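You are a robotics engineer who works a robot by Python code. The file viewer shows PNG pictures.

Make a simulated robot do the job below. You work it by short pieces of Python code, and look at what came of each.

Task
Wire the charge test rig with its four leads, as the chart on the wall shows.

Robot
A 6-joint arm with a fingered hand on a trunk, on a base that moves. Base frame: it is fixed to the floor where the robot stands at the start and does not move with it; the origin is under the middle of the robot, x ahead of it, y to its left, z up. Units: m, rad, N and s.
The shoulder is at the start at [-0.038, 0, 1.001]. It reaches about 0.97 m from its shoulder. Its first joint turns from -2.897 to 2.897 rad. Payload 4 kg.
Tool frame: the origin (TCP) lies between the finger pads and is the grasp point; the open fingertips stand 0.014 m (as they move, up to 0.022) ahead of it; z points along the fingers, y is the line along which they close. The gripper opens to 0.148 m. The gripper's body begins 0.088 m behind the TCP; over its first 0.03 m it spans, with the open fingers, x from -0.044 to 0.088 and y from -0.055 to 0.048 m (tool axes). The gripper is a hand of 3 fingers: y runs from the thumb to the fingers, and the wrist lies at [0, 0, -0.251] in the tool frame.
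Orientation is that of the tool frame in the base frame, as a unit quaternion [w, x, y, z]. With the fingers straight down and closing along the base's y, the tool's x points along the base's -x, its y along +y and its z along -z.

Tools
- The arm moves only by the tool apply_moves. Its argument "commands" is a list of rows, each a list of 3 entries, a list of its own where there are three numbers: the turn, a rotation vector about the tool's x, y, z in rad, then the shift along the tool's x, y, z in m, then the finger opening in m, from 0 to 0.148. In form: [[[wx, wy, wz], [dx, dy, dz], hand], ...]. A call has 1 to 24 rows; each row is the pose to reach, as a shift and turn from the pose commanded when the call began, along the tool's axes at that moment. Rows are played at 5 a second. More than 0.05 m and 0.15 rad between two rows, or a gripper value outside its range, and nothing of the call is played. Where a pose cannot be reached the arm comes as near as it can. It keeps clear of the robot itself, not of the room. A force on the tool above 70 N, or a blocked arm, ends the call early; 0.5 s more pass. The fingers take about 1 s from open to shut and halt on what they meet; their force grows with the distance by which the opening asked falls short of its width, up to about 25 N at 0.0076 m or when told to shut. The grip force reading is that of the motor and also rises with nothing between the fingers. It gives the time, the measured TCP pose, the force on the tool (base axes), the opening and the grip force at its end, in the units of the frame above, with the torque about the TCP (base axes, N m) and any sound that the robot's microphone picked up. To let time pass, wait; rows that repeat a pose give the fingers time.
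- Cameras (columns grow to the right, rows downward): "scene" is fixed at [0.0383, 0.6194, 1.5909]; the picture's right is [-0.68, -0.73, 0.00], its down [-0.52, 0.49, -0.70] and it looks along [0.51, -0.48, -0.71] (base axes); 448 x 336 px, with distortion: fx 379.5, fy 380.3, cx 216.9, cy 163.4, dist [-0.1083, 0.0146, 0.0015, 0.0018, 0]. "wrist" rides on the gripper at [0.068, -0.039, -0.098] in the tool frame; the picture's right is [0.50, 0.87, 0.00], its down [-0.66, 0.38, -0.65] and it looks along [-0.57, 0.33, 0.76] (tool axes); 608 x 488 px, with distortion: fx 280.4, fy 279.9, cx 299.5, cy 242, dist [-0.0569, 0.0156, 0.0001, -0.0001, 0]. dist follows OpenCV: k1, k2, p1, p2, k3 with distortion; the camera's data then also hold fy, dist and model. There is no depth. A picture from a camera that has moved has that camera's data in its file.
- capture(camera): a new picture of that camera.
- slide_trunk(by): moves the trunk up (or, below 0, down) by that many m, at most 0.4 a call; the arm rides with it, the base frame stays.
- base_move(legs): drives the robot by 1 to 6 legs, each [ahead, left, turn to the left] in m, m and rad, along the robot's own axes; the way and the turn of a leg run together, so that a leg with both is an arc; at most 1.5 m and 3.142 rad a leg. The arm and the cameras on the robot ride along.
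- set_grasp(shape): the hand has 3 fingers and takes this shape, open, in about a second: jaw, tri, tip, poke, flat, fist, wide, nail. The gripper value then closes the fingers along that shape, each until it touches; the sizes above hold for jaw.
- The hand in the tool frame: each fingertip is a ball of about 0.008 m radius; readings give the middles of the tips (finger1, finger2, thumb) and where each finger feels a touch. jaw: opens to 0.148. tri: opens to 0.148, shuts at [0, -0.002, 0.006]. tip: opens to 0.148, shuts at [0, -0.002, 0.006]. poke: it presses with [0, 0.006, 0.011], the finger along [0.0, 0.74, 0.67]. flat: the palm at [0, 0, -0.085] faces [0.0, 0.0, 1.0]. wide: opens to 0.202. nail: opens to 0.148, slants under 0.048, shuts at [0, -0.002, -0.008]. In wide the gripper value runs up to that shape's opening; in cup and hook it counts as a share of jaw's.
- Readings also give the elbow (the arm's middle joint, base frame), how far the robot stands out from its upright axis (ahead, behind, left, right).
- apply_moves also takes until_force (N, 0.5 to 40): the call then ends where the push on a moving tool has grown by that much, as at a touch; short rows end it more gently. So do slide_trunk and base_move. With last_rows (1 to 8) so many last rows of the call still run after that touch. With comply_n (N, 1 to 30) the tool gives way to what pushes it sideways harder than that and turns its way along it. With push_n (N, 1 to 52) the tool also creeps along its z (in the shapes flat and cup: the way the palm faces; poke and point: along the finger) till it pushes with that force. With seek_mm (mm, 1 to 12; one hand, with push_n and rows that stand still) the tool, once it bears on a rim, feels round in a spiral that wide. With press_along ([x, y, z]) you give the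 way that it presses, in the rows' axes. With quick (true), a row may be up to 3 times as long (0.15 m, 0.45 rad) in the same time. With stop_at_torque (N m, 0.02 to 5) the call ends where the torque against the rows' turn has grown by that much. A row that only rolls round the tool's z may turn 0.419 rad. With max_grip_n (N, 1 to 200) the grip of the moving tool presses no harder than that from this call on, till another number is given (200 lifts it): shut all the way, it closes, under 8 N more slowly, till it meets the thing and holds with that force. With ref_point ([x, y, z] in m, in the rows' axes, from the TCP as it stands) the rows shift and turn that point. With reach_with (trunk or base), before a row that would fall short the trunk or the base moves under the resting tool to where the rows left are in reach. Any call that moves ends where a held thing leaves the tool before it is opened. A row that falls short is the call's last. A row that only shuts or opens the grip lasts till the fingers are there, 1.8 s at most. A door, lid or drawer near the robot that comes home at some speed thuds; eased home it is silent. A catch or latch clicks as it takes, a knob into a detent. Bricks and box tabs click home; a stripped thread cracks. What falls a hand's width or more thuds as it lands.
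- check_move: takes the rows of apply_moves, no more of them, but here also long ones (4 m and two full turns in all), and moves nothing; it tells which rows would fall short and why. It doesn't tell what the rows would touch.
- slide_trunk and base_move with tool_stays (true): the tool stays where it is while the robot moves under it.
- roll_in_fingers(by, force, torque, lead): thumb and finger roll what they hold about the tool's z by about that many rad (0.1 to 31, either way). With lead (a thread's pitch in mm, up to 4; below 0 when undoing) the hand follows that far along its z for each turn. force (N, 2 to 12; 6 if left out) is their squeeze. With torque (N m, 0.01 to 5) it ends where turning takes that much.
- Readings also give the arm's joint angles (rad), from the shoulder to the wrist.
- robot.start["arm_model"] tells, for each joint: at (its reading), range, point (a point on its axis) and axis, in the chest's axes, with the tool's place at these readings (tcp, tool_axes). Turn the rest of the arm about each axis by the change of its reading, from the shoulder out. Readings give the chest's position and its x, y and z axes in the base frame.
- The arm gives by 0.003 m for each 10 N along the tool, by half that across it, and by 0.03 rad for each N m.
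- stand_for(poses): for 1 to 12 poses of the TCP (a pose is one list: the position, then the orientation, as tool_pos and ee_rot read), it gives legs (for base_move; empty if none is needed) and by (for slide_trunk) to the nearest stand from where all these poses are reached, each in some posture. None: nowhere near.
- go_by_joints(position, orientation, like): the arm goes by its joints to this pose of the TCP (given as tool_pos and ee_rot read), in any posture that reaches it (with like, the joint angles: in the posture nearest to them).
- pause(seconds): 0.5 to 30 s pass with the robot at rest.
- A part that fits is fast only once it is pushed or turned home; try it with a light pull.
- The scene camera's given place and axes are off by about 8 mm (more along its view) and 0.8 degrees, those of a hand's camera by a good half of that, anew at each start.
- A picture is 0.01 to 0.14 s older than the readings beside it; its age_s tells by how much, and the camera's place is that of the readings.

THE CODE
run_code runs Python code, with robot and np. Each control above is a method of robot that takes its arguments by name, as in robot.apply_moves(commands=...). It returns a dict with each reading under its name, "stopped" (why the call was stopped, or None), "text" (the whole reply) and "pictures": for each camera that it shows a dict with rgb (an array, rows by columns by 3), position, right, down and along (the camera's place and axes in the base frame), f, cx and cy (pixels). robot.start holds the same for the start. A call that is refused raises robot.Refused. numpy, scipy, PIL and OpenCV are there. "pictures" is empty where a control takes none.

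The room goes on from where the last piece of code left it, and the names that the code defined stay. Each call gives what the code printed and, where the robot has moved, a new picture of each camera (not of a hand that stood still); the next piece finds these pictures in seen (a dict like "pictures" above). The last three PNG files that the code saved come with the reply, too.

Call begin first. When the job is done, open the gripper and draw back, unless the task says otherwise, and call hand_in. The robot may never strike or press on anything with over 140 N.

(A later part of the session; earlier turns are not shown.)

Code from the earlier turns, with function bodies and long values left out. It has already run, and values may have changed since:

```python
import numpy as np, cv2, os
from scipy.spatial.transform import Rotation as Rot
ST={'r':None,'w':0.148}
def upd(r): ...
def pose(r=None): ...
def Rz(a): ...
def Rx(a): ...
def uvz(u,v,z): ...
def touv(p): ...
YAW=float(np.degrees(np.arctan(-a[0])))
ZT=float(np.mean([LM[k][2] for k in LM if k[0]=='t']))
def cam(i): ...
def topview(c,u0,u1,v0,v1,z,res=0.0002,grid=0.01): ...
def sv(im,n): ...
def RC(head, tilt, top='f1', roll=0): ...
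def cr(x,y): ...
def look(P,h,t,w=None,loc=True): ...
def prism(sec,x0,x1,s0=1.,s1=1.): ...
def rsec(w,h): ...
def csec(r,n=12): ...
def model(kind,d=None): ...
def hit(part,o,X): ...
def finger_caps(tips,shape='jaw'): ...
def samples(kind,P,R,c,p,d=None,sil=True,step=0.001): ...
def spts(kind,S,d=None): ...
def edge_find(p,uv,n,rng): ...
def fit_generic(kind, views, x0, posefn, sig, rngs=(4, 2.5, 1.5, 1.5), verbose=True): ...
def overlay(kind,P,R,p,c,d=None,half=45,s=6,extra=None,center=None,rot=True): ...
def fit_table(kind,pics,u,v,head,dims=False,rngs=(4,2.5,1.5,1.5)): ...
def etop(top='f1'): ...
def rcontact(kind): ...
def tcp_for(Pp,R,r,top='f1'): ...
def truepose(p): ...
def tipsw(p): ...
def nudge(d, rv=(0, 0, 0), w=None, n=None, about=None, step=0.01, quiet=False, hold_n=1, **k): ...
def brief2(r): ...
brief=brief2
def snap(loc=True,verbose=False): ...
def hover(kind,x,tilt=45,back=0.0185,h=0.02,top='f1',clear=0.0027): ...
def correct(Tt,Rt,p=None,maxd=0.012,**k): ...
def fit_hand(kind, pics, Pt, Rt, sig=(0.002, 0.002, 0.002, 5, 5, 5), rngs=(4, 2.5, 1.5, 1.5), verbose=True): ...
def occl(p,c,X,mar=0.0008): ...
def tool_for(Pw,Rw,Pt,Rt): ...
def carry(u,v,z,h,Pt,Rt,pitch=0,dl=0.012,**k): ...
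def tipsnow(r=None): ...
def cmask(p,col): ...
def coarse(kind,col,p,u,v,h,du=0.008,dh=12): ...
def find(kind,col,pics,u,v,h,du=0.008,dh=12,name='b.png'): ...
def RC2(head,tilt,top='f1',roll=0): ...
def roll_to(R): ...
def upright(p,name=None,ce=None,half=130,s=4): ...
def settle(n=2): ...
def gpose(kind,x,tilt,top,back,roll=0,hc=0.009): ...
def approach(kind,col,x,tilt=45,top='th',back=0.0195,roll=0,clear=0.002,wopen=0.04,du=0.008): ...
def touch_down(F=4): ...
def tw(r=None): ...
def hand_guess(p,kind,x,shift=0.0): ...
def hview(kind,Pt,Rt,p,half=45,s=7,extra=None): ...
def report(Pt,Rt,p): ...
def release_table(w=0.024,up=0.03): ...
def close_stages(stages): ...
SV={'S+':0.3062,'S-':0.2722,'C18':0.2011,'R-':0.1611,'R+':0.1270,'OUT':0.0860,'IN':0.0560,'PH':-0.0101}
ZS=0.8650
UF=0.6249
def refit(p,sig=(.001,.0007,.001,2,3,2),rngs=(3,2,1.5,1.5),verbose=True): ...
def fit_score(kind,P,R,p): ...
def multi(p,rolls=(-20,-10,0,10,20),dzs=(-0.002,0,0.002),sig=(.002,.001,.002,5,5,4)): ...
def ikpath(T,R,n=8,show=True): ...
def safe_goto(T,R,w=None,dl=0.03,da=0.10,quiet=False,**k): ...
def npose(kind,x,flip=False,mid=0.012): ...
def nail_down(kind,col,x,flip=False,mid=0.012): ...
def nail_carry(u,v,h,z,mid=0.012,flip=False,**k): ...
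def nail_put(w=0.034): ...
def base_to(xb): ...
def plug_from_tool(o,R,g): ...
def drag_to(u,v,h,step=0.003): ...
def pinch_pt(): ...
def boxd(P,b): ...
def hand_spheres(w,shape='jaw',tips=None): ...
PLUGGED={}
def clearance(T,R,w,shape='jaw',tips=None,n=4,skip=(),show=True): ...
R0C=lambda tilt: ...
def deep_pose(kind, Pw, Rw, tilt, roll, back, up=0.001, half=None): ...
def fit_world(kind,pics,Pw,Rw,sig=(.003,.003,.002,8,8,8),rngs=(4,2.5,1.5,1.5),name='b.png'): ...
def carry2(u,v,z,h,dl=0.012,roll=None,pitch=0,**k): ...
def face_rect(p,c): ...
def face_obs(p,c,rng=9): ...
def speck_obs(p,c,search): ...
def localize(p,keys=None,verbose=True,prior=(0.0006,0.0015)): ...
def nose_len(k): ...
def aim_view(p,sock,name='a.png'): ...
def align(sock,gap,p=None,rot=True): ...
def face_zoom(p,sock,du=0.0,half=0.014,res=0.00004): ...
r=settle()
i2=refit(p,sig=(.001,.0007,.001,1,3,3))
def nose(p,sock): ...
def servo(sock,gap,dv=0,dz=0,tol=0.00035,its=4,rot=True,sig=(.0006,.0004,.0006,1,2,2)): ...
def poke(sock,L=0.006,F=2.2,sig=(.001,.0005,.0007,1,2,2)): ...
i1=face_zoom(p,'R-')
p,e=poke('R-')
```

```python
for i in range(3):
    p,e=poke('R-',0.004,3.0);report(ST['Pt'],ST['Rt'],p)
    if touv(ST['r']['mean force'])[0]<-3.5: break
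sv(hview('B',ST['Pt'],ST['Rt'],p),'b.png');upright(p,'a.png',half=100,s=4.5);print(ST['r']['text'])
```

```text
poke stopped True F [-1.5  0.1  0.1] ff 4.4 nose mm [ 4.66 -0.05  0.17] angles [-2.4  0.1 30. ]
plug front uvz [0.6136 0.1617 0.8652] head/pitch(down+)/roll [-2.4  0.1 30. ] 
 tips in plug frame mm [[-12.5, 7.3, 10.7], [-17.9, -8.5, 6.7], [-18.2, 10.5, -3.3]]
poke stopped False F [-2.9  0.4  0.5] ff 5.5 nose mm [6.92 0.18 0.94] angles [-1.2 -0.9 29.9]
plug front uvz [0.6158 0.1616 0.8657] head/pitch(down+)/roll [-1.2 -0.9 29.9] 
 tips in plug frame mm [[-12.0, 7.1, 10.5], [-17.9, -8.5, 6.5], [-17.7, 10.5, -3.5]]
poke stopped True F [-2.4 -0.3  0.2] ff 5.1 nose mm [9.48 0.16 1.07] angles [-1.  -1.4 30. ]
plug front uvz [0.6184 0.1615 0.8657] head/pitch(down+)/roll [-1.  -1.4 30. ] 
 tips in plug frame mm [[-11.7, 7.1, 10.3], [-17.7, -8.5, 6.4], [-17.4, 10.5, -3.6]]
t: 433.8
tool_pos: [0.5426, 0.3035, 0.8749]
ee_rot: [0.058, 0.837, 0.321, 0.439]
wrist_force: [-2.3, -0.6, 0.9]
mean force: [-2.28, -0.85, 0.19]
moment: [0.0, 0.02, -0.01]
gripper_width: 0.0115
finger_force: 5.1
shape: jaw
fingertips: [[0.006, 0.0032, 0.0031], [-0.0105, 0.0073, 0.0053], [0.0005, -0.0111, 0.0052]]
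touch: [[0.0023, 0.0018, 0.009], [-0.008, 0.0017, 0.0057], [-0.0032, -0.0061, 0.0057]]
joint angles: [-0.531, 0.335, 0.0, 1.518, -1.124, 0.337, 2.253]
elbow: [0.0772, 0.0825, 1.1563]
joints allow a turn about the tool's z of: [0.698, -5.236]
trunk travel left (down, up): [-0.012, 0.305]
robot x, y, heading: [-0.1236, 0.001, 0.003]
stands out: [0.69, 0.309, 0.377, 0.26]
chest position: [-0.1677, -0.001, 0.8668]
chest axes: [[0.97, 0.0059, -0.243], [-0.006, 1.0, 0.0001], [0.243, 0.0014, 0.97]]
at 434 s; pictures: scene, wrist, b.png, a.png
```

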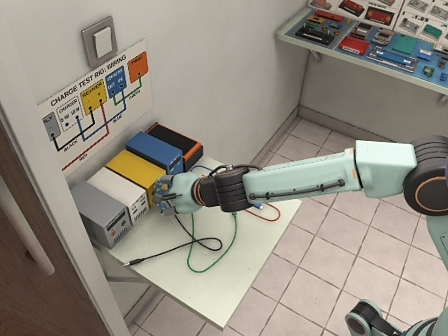

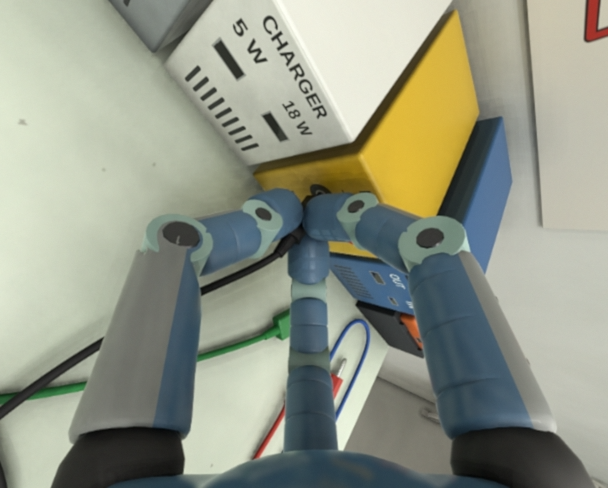

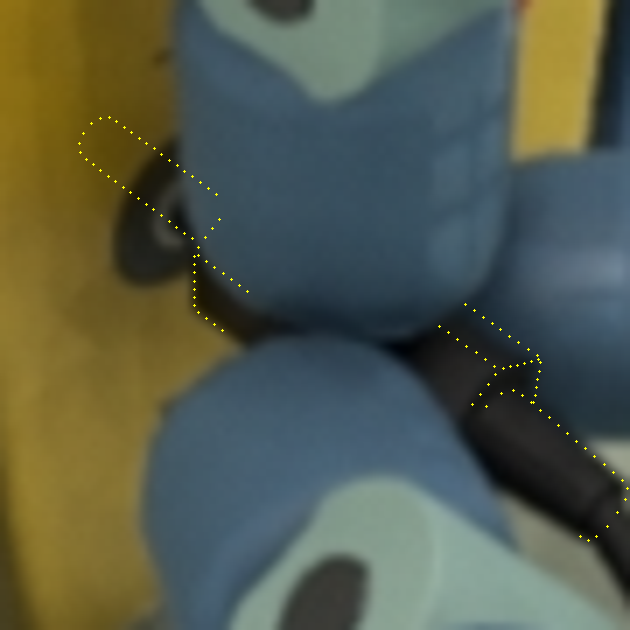

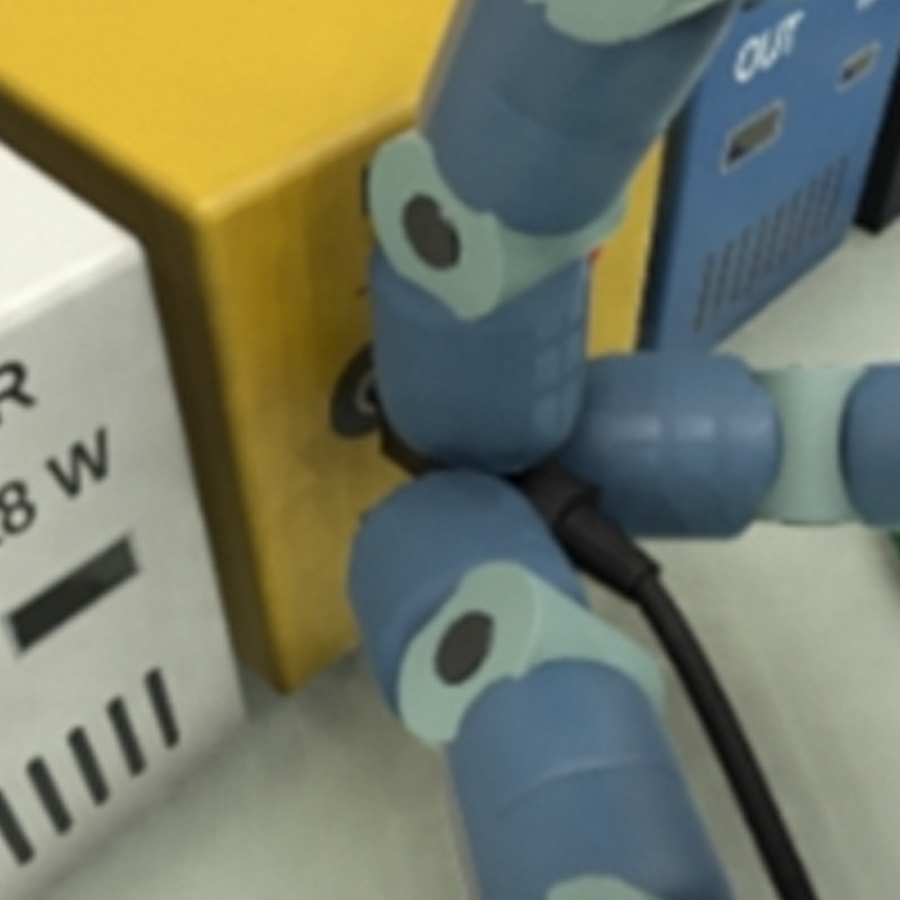

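```python
r=nudge((0,0,0),n=1,hold_n=2,max_grip_n=8,w=0.004);tw()
for i in range(3):
    p,e=poke('R-',0.004,4.0,sig=(.001,.0003,.0003,.5,.5,.5));report(ST['Pt'],ST['Rt'],p)
    print({k:v for k,v in ST['r'].items() if 'sound' in k or 'heard' in k})
    if touv(ST['r']['mean force'])[0]<-4.5: break
sv(hview('B',ST['Pt'],ST['Rt'],p),'b.png');upright(p,'a.png',half=100,s=4.5)
```

```text
t 434.6 uvz [0.5997 0.164  0.8751] F [-2.2 -0.6  0.6] w 0.0109 ff 7.8 {'touch': [[0.0016, 0.0022, 0.0097], [-0.0076, 0.0024, 0.0052], [-0.003, -0.0062, 0.0048]]} 
   tips z-ZT [58.1 47.2 47.6] f1-f2 gap 15.6 tool [[4.1, 3.2, 1.7], [-10.5, 7.3, 5.3], [0.1, -11.6, 5.2]]
poke stopped True F [-2.  -0.5  1.5] ff 8.1 nose mm [9.74 0.41 1.64] angles [-1.1 -1.5 30. ]
plug front uvz [0.6187 0.1618 0.8662] head/pitch(down+)/roll [-1.1 -1.5 30. ] 
 tips in plug frame mm [[-13.4, 5.8, 10.6], [-17.3, -8.6, 6.6], [-17.4, 10.4, -3.9]]
{}
poke stopped True F [-2.5  0.   2.2] ff 7.9 nose mm [9.76 0.36 1.56] angles [-1.  -1.4 30. ]
plug front uvz [0.6187 0.1617 0.8662] head/pitch(down+)/roll [-1.  -1.4 30. ] 
 tips in plug frame mm [[-13.4, 6.1, 10.3], [-17.4, -8.8, 7.1], [-17.8, 10.4, -3.3]]
{}
poke stopped True F [-2.2 -0.6  1.5] ff 7.7 nose mm [9.95 0.4  1.52] angles [-1.1 -1.4 29.9]
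plug front uvz [0.6189 0.1618 0.8661] head/pitch(down+)/roll [-1.1 -1.4 29.9] 
 tips in plug frame mm [[-13.0, 6.3, 11.6], [-17.2, -8.7, 7.0], [-17.7, 10.4, -3.4]]
{}
at 442 s; pictures: scene, wrist, b.png, a.png
```

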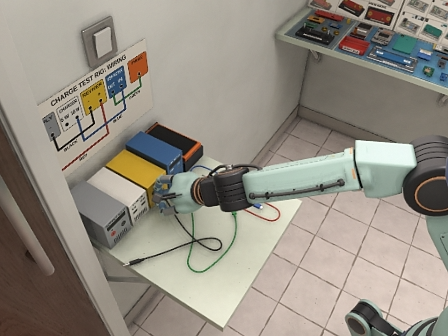

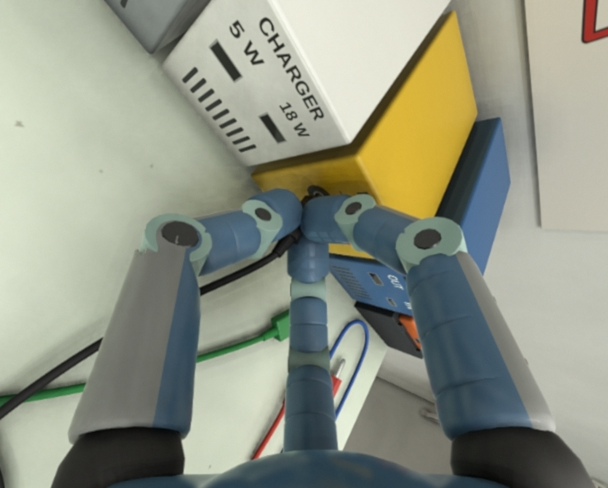

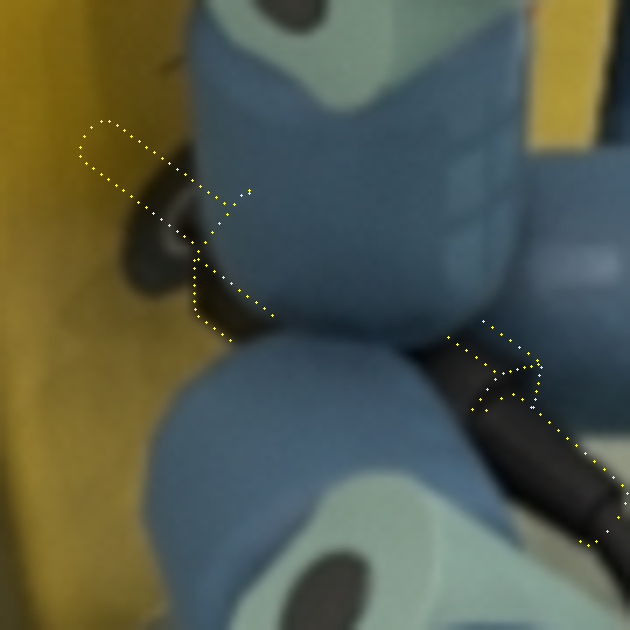

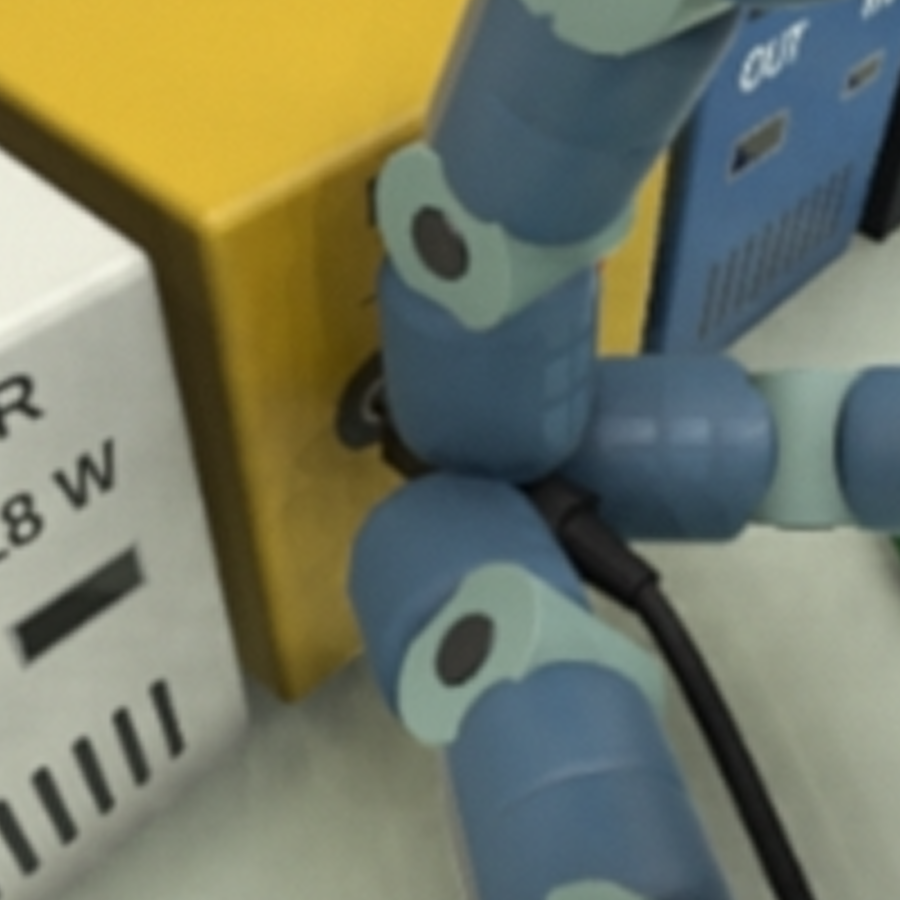

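```python
def push(sock,step=0.002,Fmax=7,nmax=6,dz=0,dv=0):
    for i in range(nmax):
        r=nudge((step,dv,dz),n=4,hold_n=3,quiet=True);F=touv(r['mean force']);p=snap()
        refit(p,sig=(.001,.0003,.0003,.5,.5,.5),verbose=False);o,R=truepose(p)
        print('F',np.round(F,1),'ff',r['finger_force'],'hand u',round(touv(o)[0],4),'body gap mm',round((UF-touv(o+R@ST['Pt'])[0])*1000,1),[l for l in r['text'].split('\n') if 'sound' in l or 'hear' in l or 'click' in l])
        if F[0]<-Fmax: break
    return p
p=push('R-',nmax=5,Fmax=6.5)
sv(hview('B',ST['Pt'],ST['Rt'],p),'b.png');upright(p,'a.png',half=100,s=4.5);print(ST['r']['text'])
```

```text
F [-5.7 -0.9  1.8] ff 8.3 hand u 0.6014 body gap mm 6.0 []
F [-8.9 -1.3  2. ] ff 8.4 hand u 0.6022 body gap mm 5.7 []
t: 444.9
tool_pos: [0.5446, 0.3024, 0.8758]
ee_rot: [0.058, 0.837, 0.32, 0.44]
wrist_force: [-7.7, -3.2, 1.5]
mean force: [-8.35, -3.36, 2.01]
moment: [-0.02, 0.03, 0.05]
gripper_width: 0.0109
finger_force: 8.4
shape: jaw
fingertips: [[0.0035, 0.0021, 0.0022], [-0.0117, 0.0058, 0.005], [0.0001, -0.0117, 0.0048]]
touch: [[0.0014, 0.0012, 0.01], [-0.0098, 0.0009, 0.0055], [-0.0031, -0.008, 0.0052]]
joint angles: [-0.527, 0.342, 0.0, 1.501, -1.091, 0.339, 2.218]
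elbow: [0.0783, 0.0845, 1.1534]
joints allow a turn about the tool's z of: [0.698, -5.236]
trunk travel left (down, up): [-0.012, 0.305]
robot x, y, heading: [-0.1236, 0.001, 0.003]
stands out: [0.691, 0.309, 0.377, 0.26]
chest position: [-0.1675, -0.0005, 0.8649]
chest axes: [[0.9702, 0.006, -0.2424], [-0.0061, 1.0, 0.0003], [0.2424, 0.0012, 0.9702]]
at 445 s; pictures: scene, wrist, b.png, a.png
```

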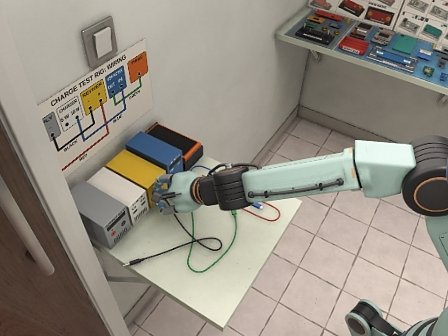

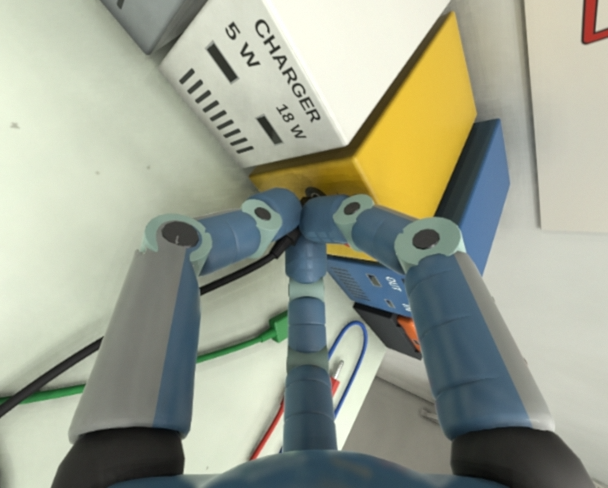

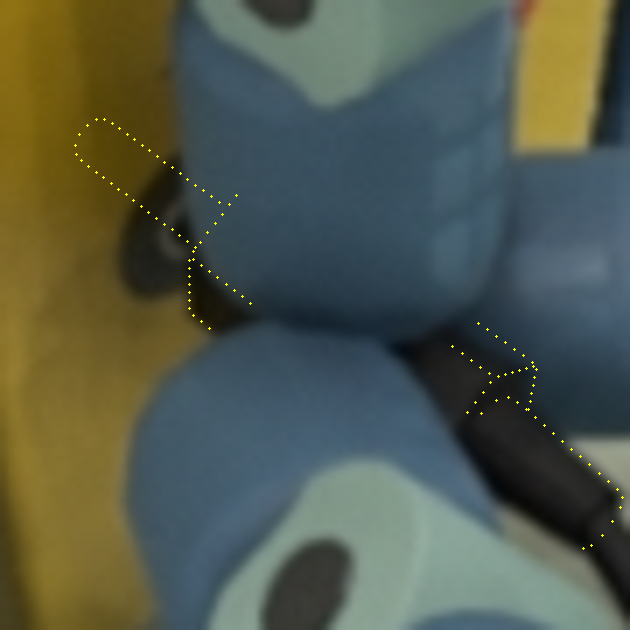

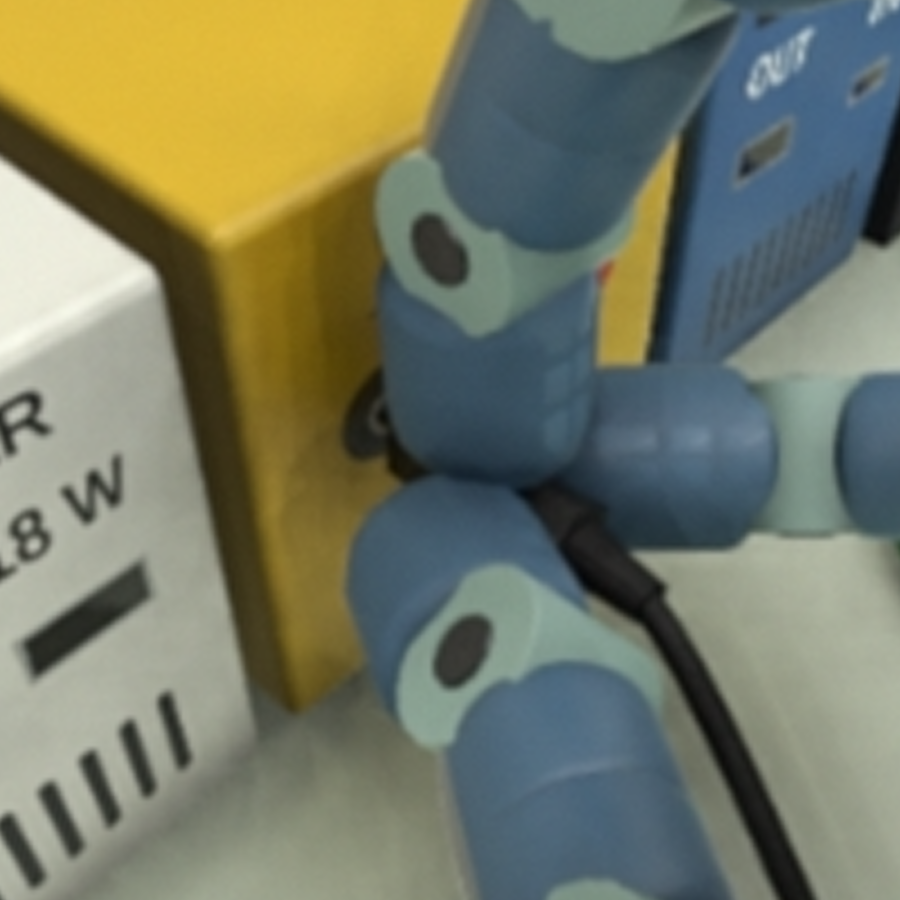

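```python
def push(sock,Ft=8,nmax=6,k=0.0005,step=0.002):
    for i in range(nmax):
        F=touv(ST['r'].get('mean force',ST['r']['wrist_force']))
        d=np.array([np.clip((Ft+F[0])*0.0005,-step,step),np.clip(F[1]*k,-.0012,.0012),np.clip(F[2]*k,-.0012,.0012)])
        r=nudge(d,n=3,hold_n=4,quiet=True);F=touv(r['mean force']);p=snap()
        refit(p,sig=(.001,.0003,.0003,.5,.5,.5),verbose=False);o,R=truepose(p)
        print('d',np.round(d*1000,1),'F',np.round(F,1),'ff',r['finger_force'],'hand',np.round(touv(o),4),'body gap mm',round((UF-touv(o+R@ST['Pt'])[0])*1000,1),[l for l in r['text'].split('\n') if 'sound' in l or 'hear' in l or 'click' in l])
    return p
p=push('R-',9,4)
upright(p,'a.png',half=100,s=4.5)
```

```text
d [ 0.  -0.6  1. ] F [-7.6 -1.4  0.8] ff 7.9 hand [0.6025 0.1626 0.8758] body gap mm 5.7 []
d [ 0.7 -0.7  0.4] F [-8.8 -0.3  0.3] ff 8.3 hand [0.6037 0.162  0.8759] body gap mm 5.2 []
d [ 0.1 -0.1  0.2] F [-8.9 -0.6  0.7] ff 8.2 hand [0.6037 0.1621 0.8761] body gap mm 5.3 []
d [ 0.  -0.3  0.4] F [-9.1  0.1 -0.3] ff 8.3 hand [0.6048 0.1616 0.8766] body gap mm 5.1 []
at 452 s; pictures: scene, wrist, a.png
```

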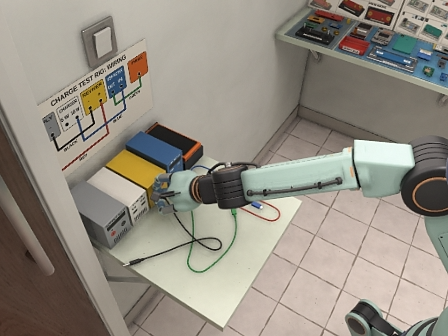

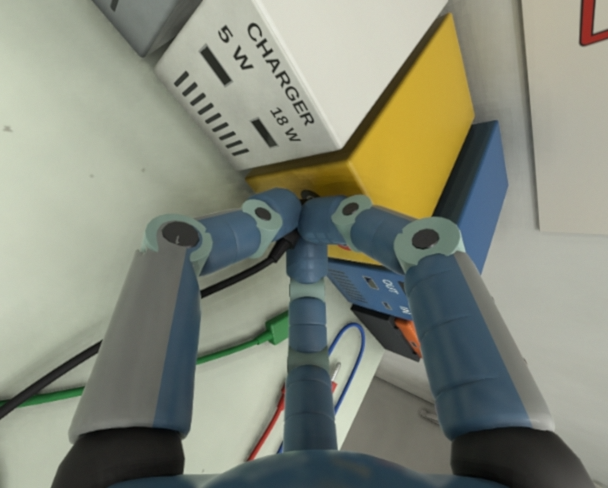

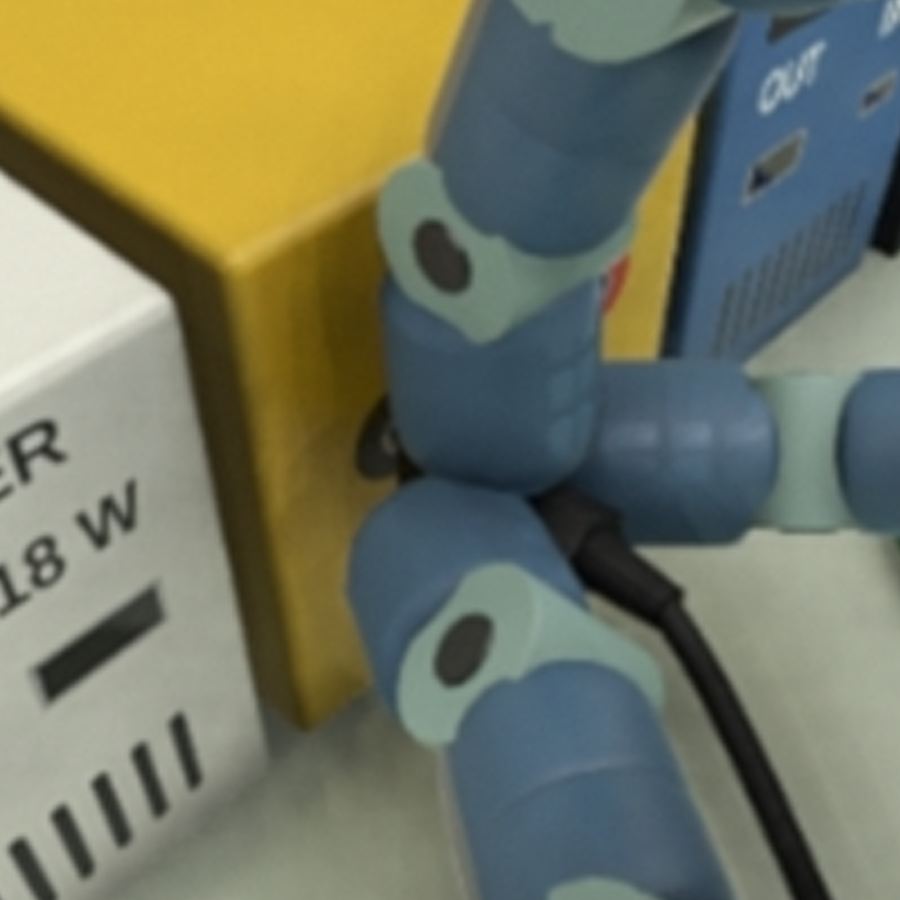

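```python
r=nudge((-0.004,0,0),n=4,hold_n=1);r=nudge((0,0,0),w=0.022,n=1,hold_n=4,max_grip_n=200)
r=nudge((-0.015,0,0.03),hold_n=1,w=0.03)
safe_goto(uvz(0.565,0.165,0.905),RC(0,45,'f1'),0.07);settle(3);p1=snap(verbose=True)
safe_goto(uvz(0.575,0.15,0.91),RC(-25,30,'f1'),0.07);settle(3);p2=snap(verbose=True)
Pw,Rw=fit_world('B',[p1,p2],uvz(UF-0.005,SV['R-'],ZS),Rz(YAW)@Rx(30))
sv(np.hstack([upright(q,ce=uvz(UF-0.01,SV['R-'],ZS),half=70,s=5) for q in(p1,p2)]),'a.png')
```

```text
t 453.5 uvz [0.6019 0.161  0.8748] F [-1.7 -0.5 -1.6] w 0.0101 ff 6.2 {'touch': [[-0.0008, -0.0007, 0.006], [-0.0077, 0.002, 0.0041], [-0.0022, -0.0075, 0.0062]]} 
t 455.3 uvz [0.6019 0.161  0.875 ] F [-0.9  0.2 -0.1] w 0.023 ff 0.1 {'touch': [[0.0207, 0.008, 0.0102], None, None]} 
t 456.5 uvz [0.586  0.1618 0.9059] F [ 0.2  0.7 -0.3] w 0.0306 ff 0.1 {} 
t 457.7 uvz [0.5663 0.1643 0.905 ] F [0.2 0.1 0.2] w 0.0701 ff 0.0 {} 
loc face 65 specks 3 median px 0.17 dx [ 0.6  0.5 -0.4  0.3 -0.2 -0.1]
t 460.2 uvz [0.5739 0.1486 0.9116] F [ 0.1 -0.3  0.2] w 0.0701 ff 0.1 {} 
loc face 41 specks 4 median px 0.15 dx [ 0.6  0.9 -1.1 -0.3  0.   0.4]
fit n 268 rms 0.22 x [ 0.0003  0.0003  0.0006 -8.0023  1.4433 -0.6425] sd [0.0001 0.0002 0.0002 1.1352 0.7391 0.8571]
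front [0.6202 0.1611 0.8653] head/pitch/roll [ 0.1  1.6 22. ]
at 461 s; pictures: scene, wrist, b.png, a.png
```

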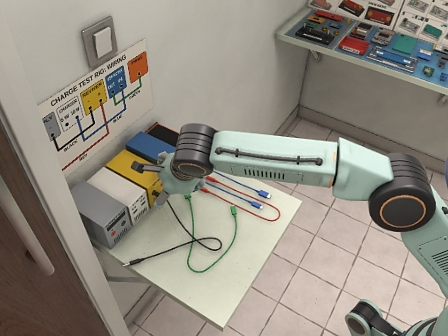

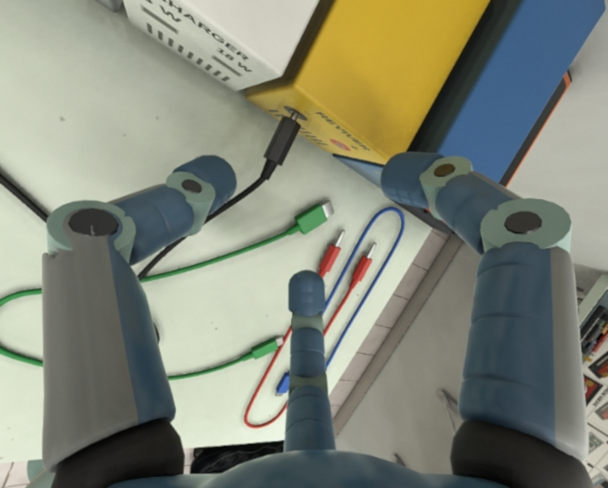

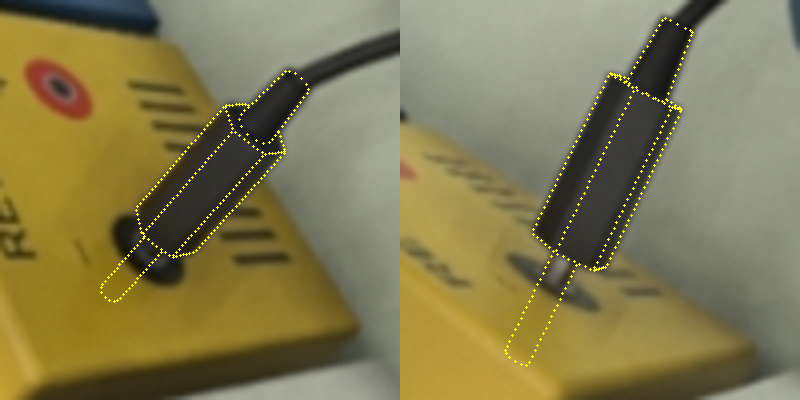

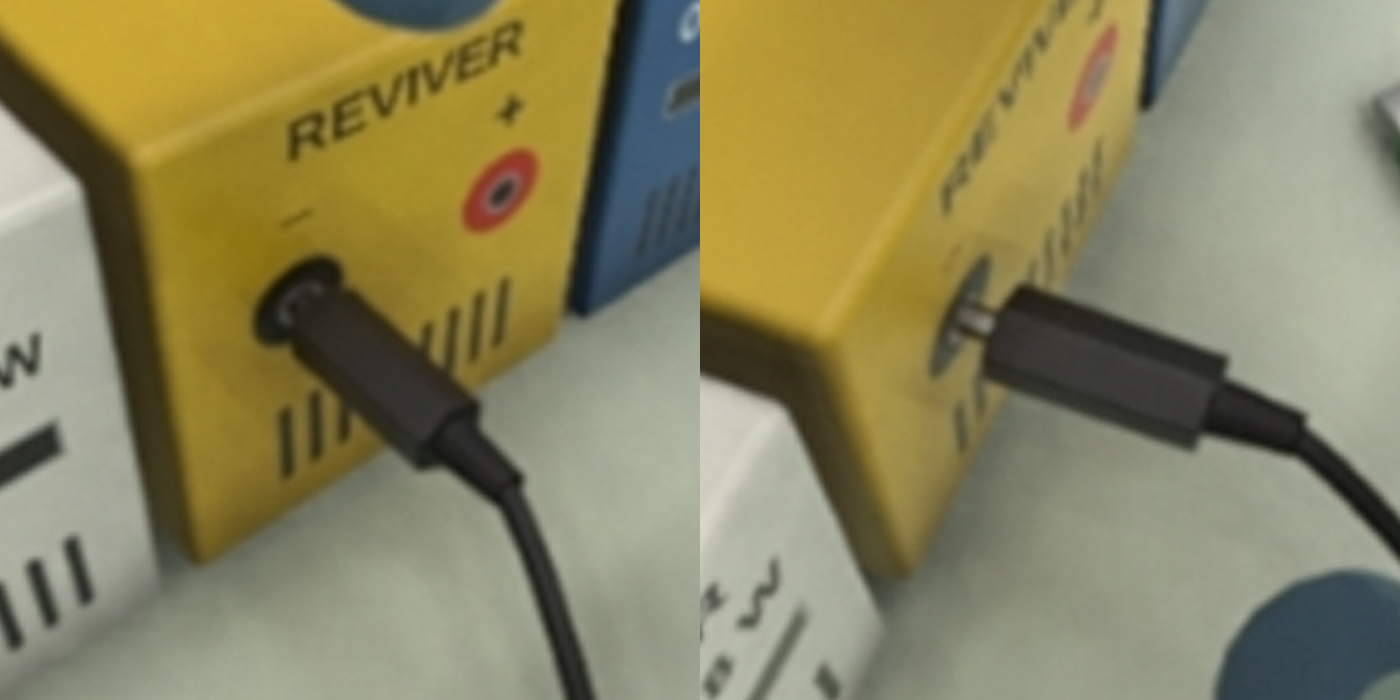

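```python
def regrasp_socket(kind,sock,gap,back=0.0283,tilt=50,up=-0.0005,roll=0,grip=9,wopen=0.020,half=0.003,prol=22):
    Pw=uvz(UF-gap,SV[sock],ZS);Rw=Rz(YAW)
    T,R,U=deep_pose(kind,Pw,Rw,tilt,roll,back,up,half=half)
    clearance(T,R,wopen);clearance(T+uvz(gap,0,0),R,0.006)
    safe_goto(T+U*0.022+uvz(-0.006,0,0),R,wopen,quiet=True,dl=0.015);settle(4)
    correct(T+U*0.012+uvz(-0.003,0,0),R,maxd=0.02,quiet=True)
    correct(T+uvz(-0.001,0,0),R,maxd=0.02,quiet=True,step=0.002)
    p=snap()
    if np.linalg.norm(truepose(p)[0]-T-uvz(-0.001,0,0))>0.0009: correct(T+uvz(-0.001,0,0),R,p,quiet=True)
    brief(ST['r'])
    r=nudge((0,0,0),w=0.0,n=1,hold_n=5,max_grip_n=grip);tw();p=snap();o,Rr=truepose(p)
    ST['g']=dict(kind=kind,top='f1');ST['Pt'],ST['Rt']=Rr.T@(Pw-o),Rr.T@Rw@Rx(prol if kind=='B' else 0);report(ST['Pt'],ST['Rt'],p)
    return p
def push(sock,Ft=8,nmax=6,k=0.0005,step=0.002):
    for i in range(nmax):
        F=touv(ST['r'].get('mean force',ST['r']['wrist_force']))
        d=np.array([np.clip((Ft+F[0])*0.0005,-step,step),np.clip(F[1]*k,-.0012,.0012),np.clip(F[2]*k,-.0012,.0012)])
        r=nudge(d,n=3,hold_n=3,quiet=True);F=touv(r.get('mean force',r['wrist_force']));p=snap();o,R=truepose(p);t=tipsw(p)
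        print('d',np.round(d*1000,1),'F',np.round(F,1),'ff',r['finger_force'],'w',r['gripper_width'],'hand',np.round(touv(o),4),'pinch from face mm',round((UF-(t[1,0]+t[2,0])/2)*1000,1),'gap',round(np.linalg.norm(t[1]-t[2])*1000,1),[l for l in r['text'].split('\n') if 'sound' in l or 'hear' in l or 'click' in l])
        if r['stopped']: break
    return p
p=regrasp_socket('B','R-',0.0047);i1=upright(p,half=80,s=4)
p=push('R-',14,5);sv(np.hstack([i1,upright(p,half=80,s=4)]),'a.png')
```

```text
clear [('reviver', 'f1dist', 9.7), ('reviver', 'f1nail', 9.9), ('reviver', 'f1mid', 17.9), ('charger', 'f1nail', 21.4)]
clear [('reviver', 'f1dist', 9.5), ('reviver', 'f1nail', 9.7), ('reviver', 'f1mid', 17.2), ('reviver', 'thnail', 19.5)]
corr mm [ 2.3 -2.1 -9. ] deg [ 0.1 -0.   0.1]
corr mm [  1.9   0.1 -11.7] deg [0.1 0.  0.1]
corr mm [-0.5  1.  -0.1] deg [0.1 0.  0.1]
t 467.4 uvz [0.5902 0.1627 0.8705] F [0.3 0.1 0.1] w 0.0195 ff 0.0 {} 
t 469.6 uvz [0.5873 0.1624 0.8717] F [-0.3  0.3  1.6] w 0.0032 ff 5.0 {'touch': [[0.0077, 0.0057, 0.015], [-0.0028, 0.0049, 0.0098], [0.0014, -0.0026, 0.0097]]} 
   tips z-ZT [55.5 44.4 45.3] f1-f2 gap 18.2 tool [[9.7, 5.4, 7.2], [-8.3, 3.7, 4.9], [0.6, -8.2, 5.6]]
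plug front uvz [0.6202 0.1611 0.865 ] head/pitch(down+)/roll [-0.  0. 22.] 
 tips in plug frame mm [[-17.8, 5.2, 9.8], [-30.1, -6.0, 2.3], [-28.4, 8.0, -2.4]]
d [2.  0.1 0.8] F [-2.3  0.1  2.5] ff 5.4 w 0.0032 hand [0.59   0.1619 0.8728] pinch from face mm 33.7 gap 14.9 []
d [2.  0.  1.2] F [-7.5  0.6  0.6] ff 4.8 w 0.0028 hand [0.5908 0.1622 0.8744] pinch from face mm 33.2 gap 14.6 []
d [2.  0.3 0.3] F [-8.   0.1  1.1] ff 4.6 w 0.0032 hand [0.5926 0.1629 0.8746] pinch from face mm 31.3 gap 14.6 []
d [2.  0.1 0.6] F [-7.9  0.3  1.2] ff 5.5 w 0.0032 hand [0.5943 0.1625 0.8746] pinch from face mm 29.6 gap 14.6 ['heard: snap']
d [2.  0.2 0.6] F [-9.7 -0.3  0.9] ff 5.2 w 0.0032 hand [0.5953 0.1627 0.8751] pinch from face mm 28.7 gap 14.6 []
at 476 s; pictures: scene, wrist, a.png
```

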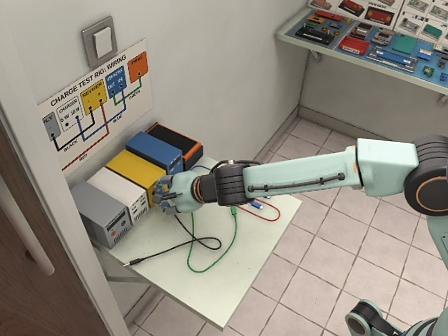

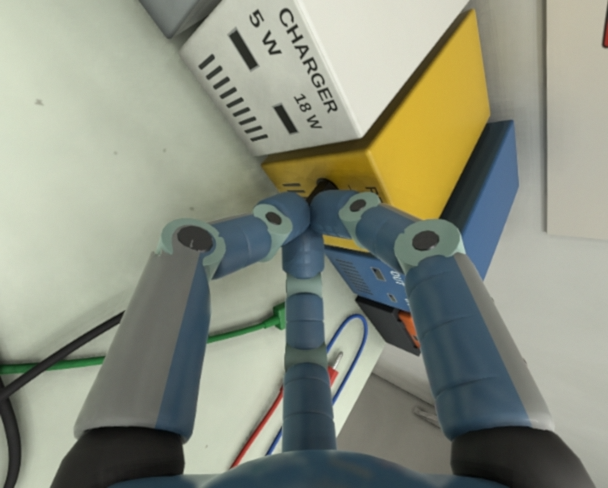

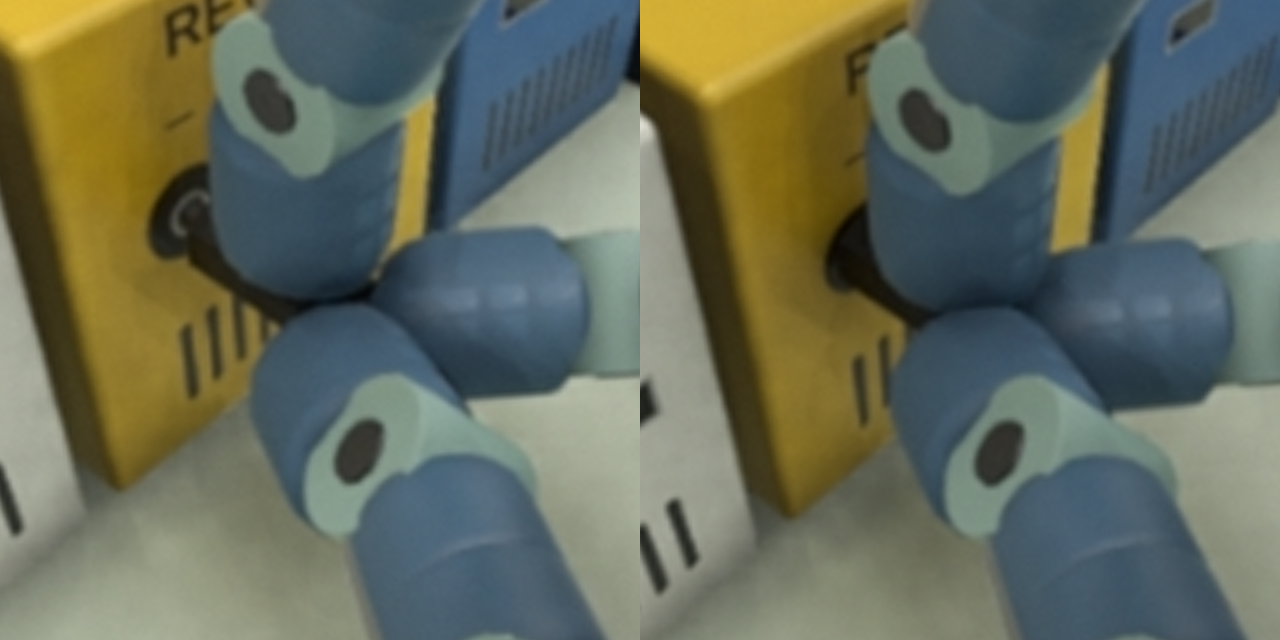

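```python
p=push('R-',14,2)
def let_go(w=0.02):
    r=nudge((-0.005,0,0),n=4,hold_n=0,quiet=True);r=nudge((-0.002,0,0),w=w,n=1,hold_n=4,max_grip_n=200,quiet=True);brief(r)
    r=nudge((-0.012,0,0.032),hold_n=1,quiet=True)
def inspect(kind,sock,gap=0.0,roll=0):
    v=SV[sock]
    safe_goto(uvz(0.565,v+0.004,0.905),RC(0,45,'f1'),0.07,quiet=True);settle(3);p1=snap()
    safe_goto(uvz(0.575,v-0.011,0.912),RC(-20,30,'f1'),0.07,quiet=True);settle(3);p2=snap()
    Pw,Rw=fit_world(kind,[p1,p2],uvz(UF-gap,v,ZS),Rz(YAW)@Rx(roll),sig=(.003,.001,.001,15 if kind=='B' else 4,4,4));print('body gap mm',round((UF-touv(Pw)[0])*1000,2))
    sv(np.hstack([upright(q,ce=uvz(UF-0.01,v,ZS),half=70,s=5) for q in(p1,p2)]),'a.png');return Pw,Rw
let_go();inspect('B','R-',0,22);PLUGGED['R-']='B'
```

```text
d [ 2.  -0.1  0.4] F [-15.3  -0.5  -0.7] ff 4.6 w 0.0035 hand [0.5962 0.1629 0.8759] pinch from face mm 28.3 gap 14.9 []
d [-0.7 -0.2 -0.4] F [-14.7   0.9   1.8] ff 4.9 w 0.0033 hand [0.5961 0.1624 0.8755] pinch from face mm 28.3 gap 14.9 []
t 480.8 uvz [0.5937 0.1627 0.8736] F [-0.1 -0.   0.3] w 0.0198 ff 0.0 {} 
fit n 269 rms 0.31 x [-0.0007  0.0015  0.0016 -0.4068 -3.2777  3.4748] sd [0.0001 0.0002 0.0002 1.1181 0.8034 0.8154]
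front [0.6242 0.1623 0.868 ] head/pitch/roll [ 2.  -4.3 21.5]
body gap mm 0.73
at 486 s; pictures: scene, wrist, b.png, a.png
```

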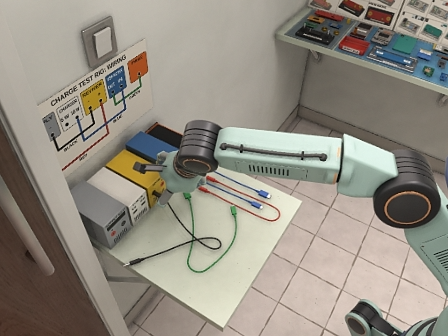

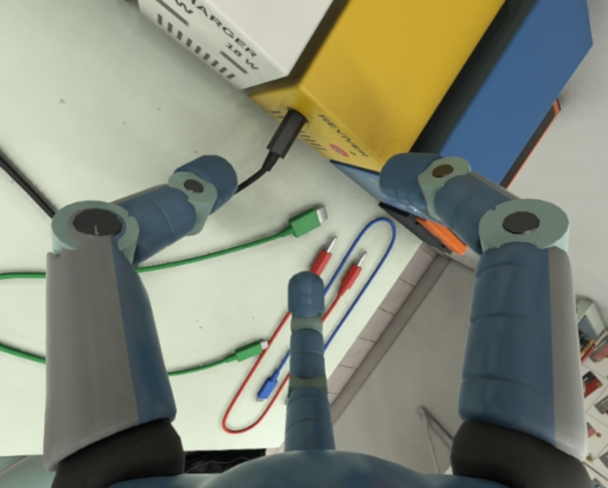

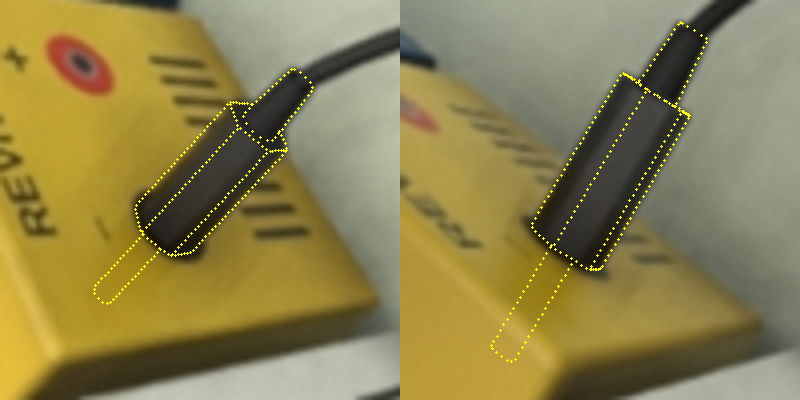

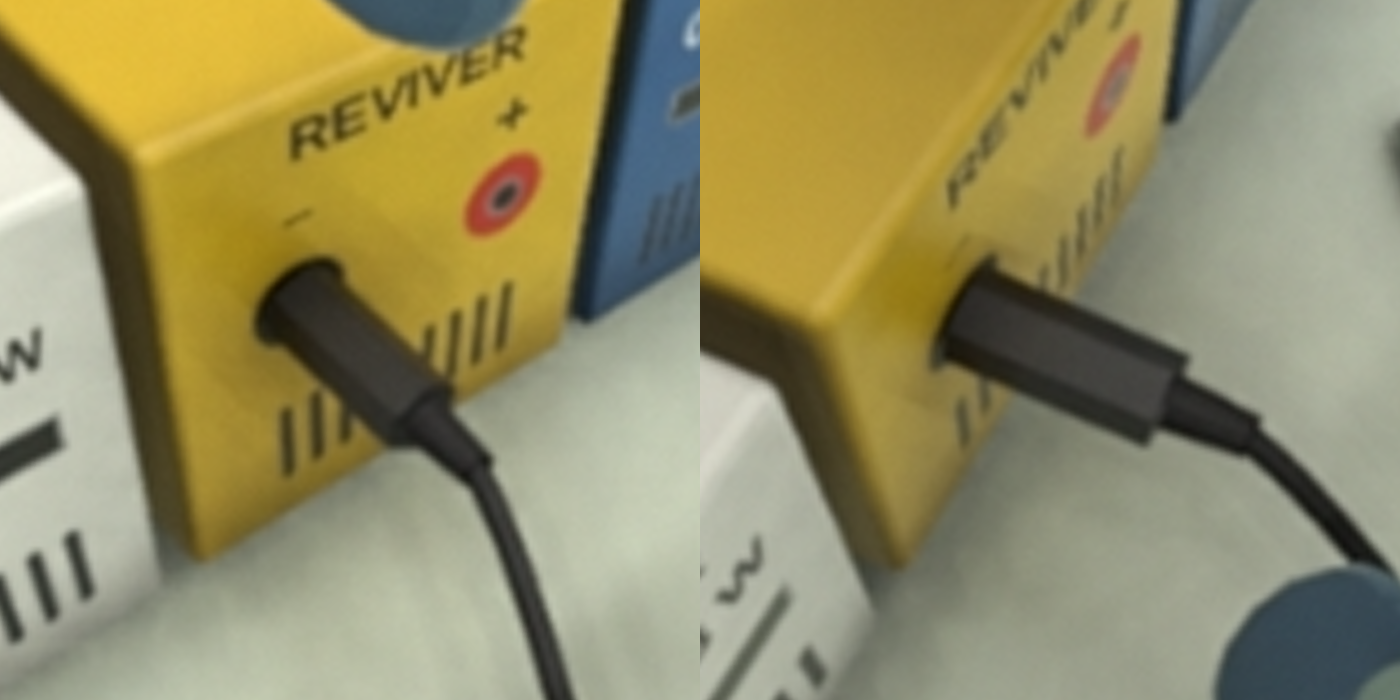

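```python
safe_goto(uvz(0.50,0.22,0.92),RC(20,30,'f1'),0.09)
safe_goto(uvz(0.49,0.29,0.885),RC(35,30,'f1'),0.09);settle(3);p=snap(verbose=True)
sv(topview(cam(p),0.33,0.63,0.05,0.39,ZT+0.004,0.0003),'a.png')
```

```text
t 488.5 uvz [0.5011 0.2219 0.9186] F [0.3 0.1 0.5] w 0.0896 ff 0.0 {} 
t 489.6 uvz [0.487  0.2882 0.886 ] F [ 0.6  0.  -0.1] w 0.0896 ff 0.0 {} 
loc face 65 specks 6 median px 0.15 dx [-0.2  0.6 -0.6 -0.7  0.2 -0.7]
at 491 s; pictures: scene, wrist, a.png
```

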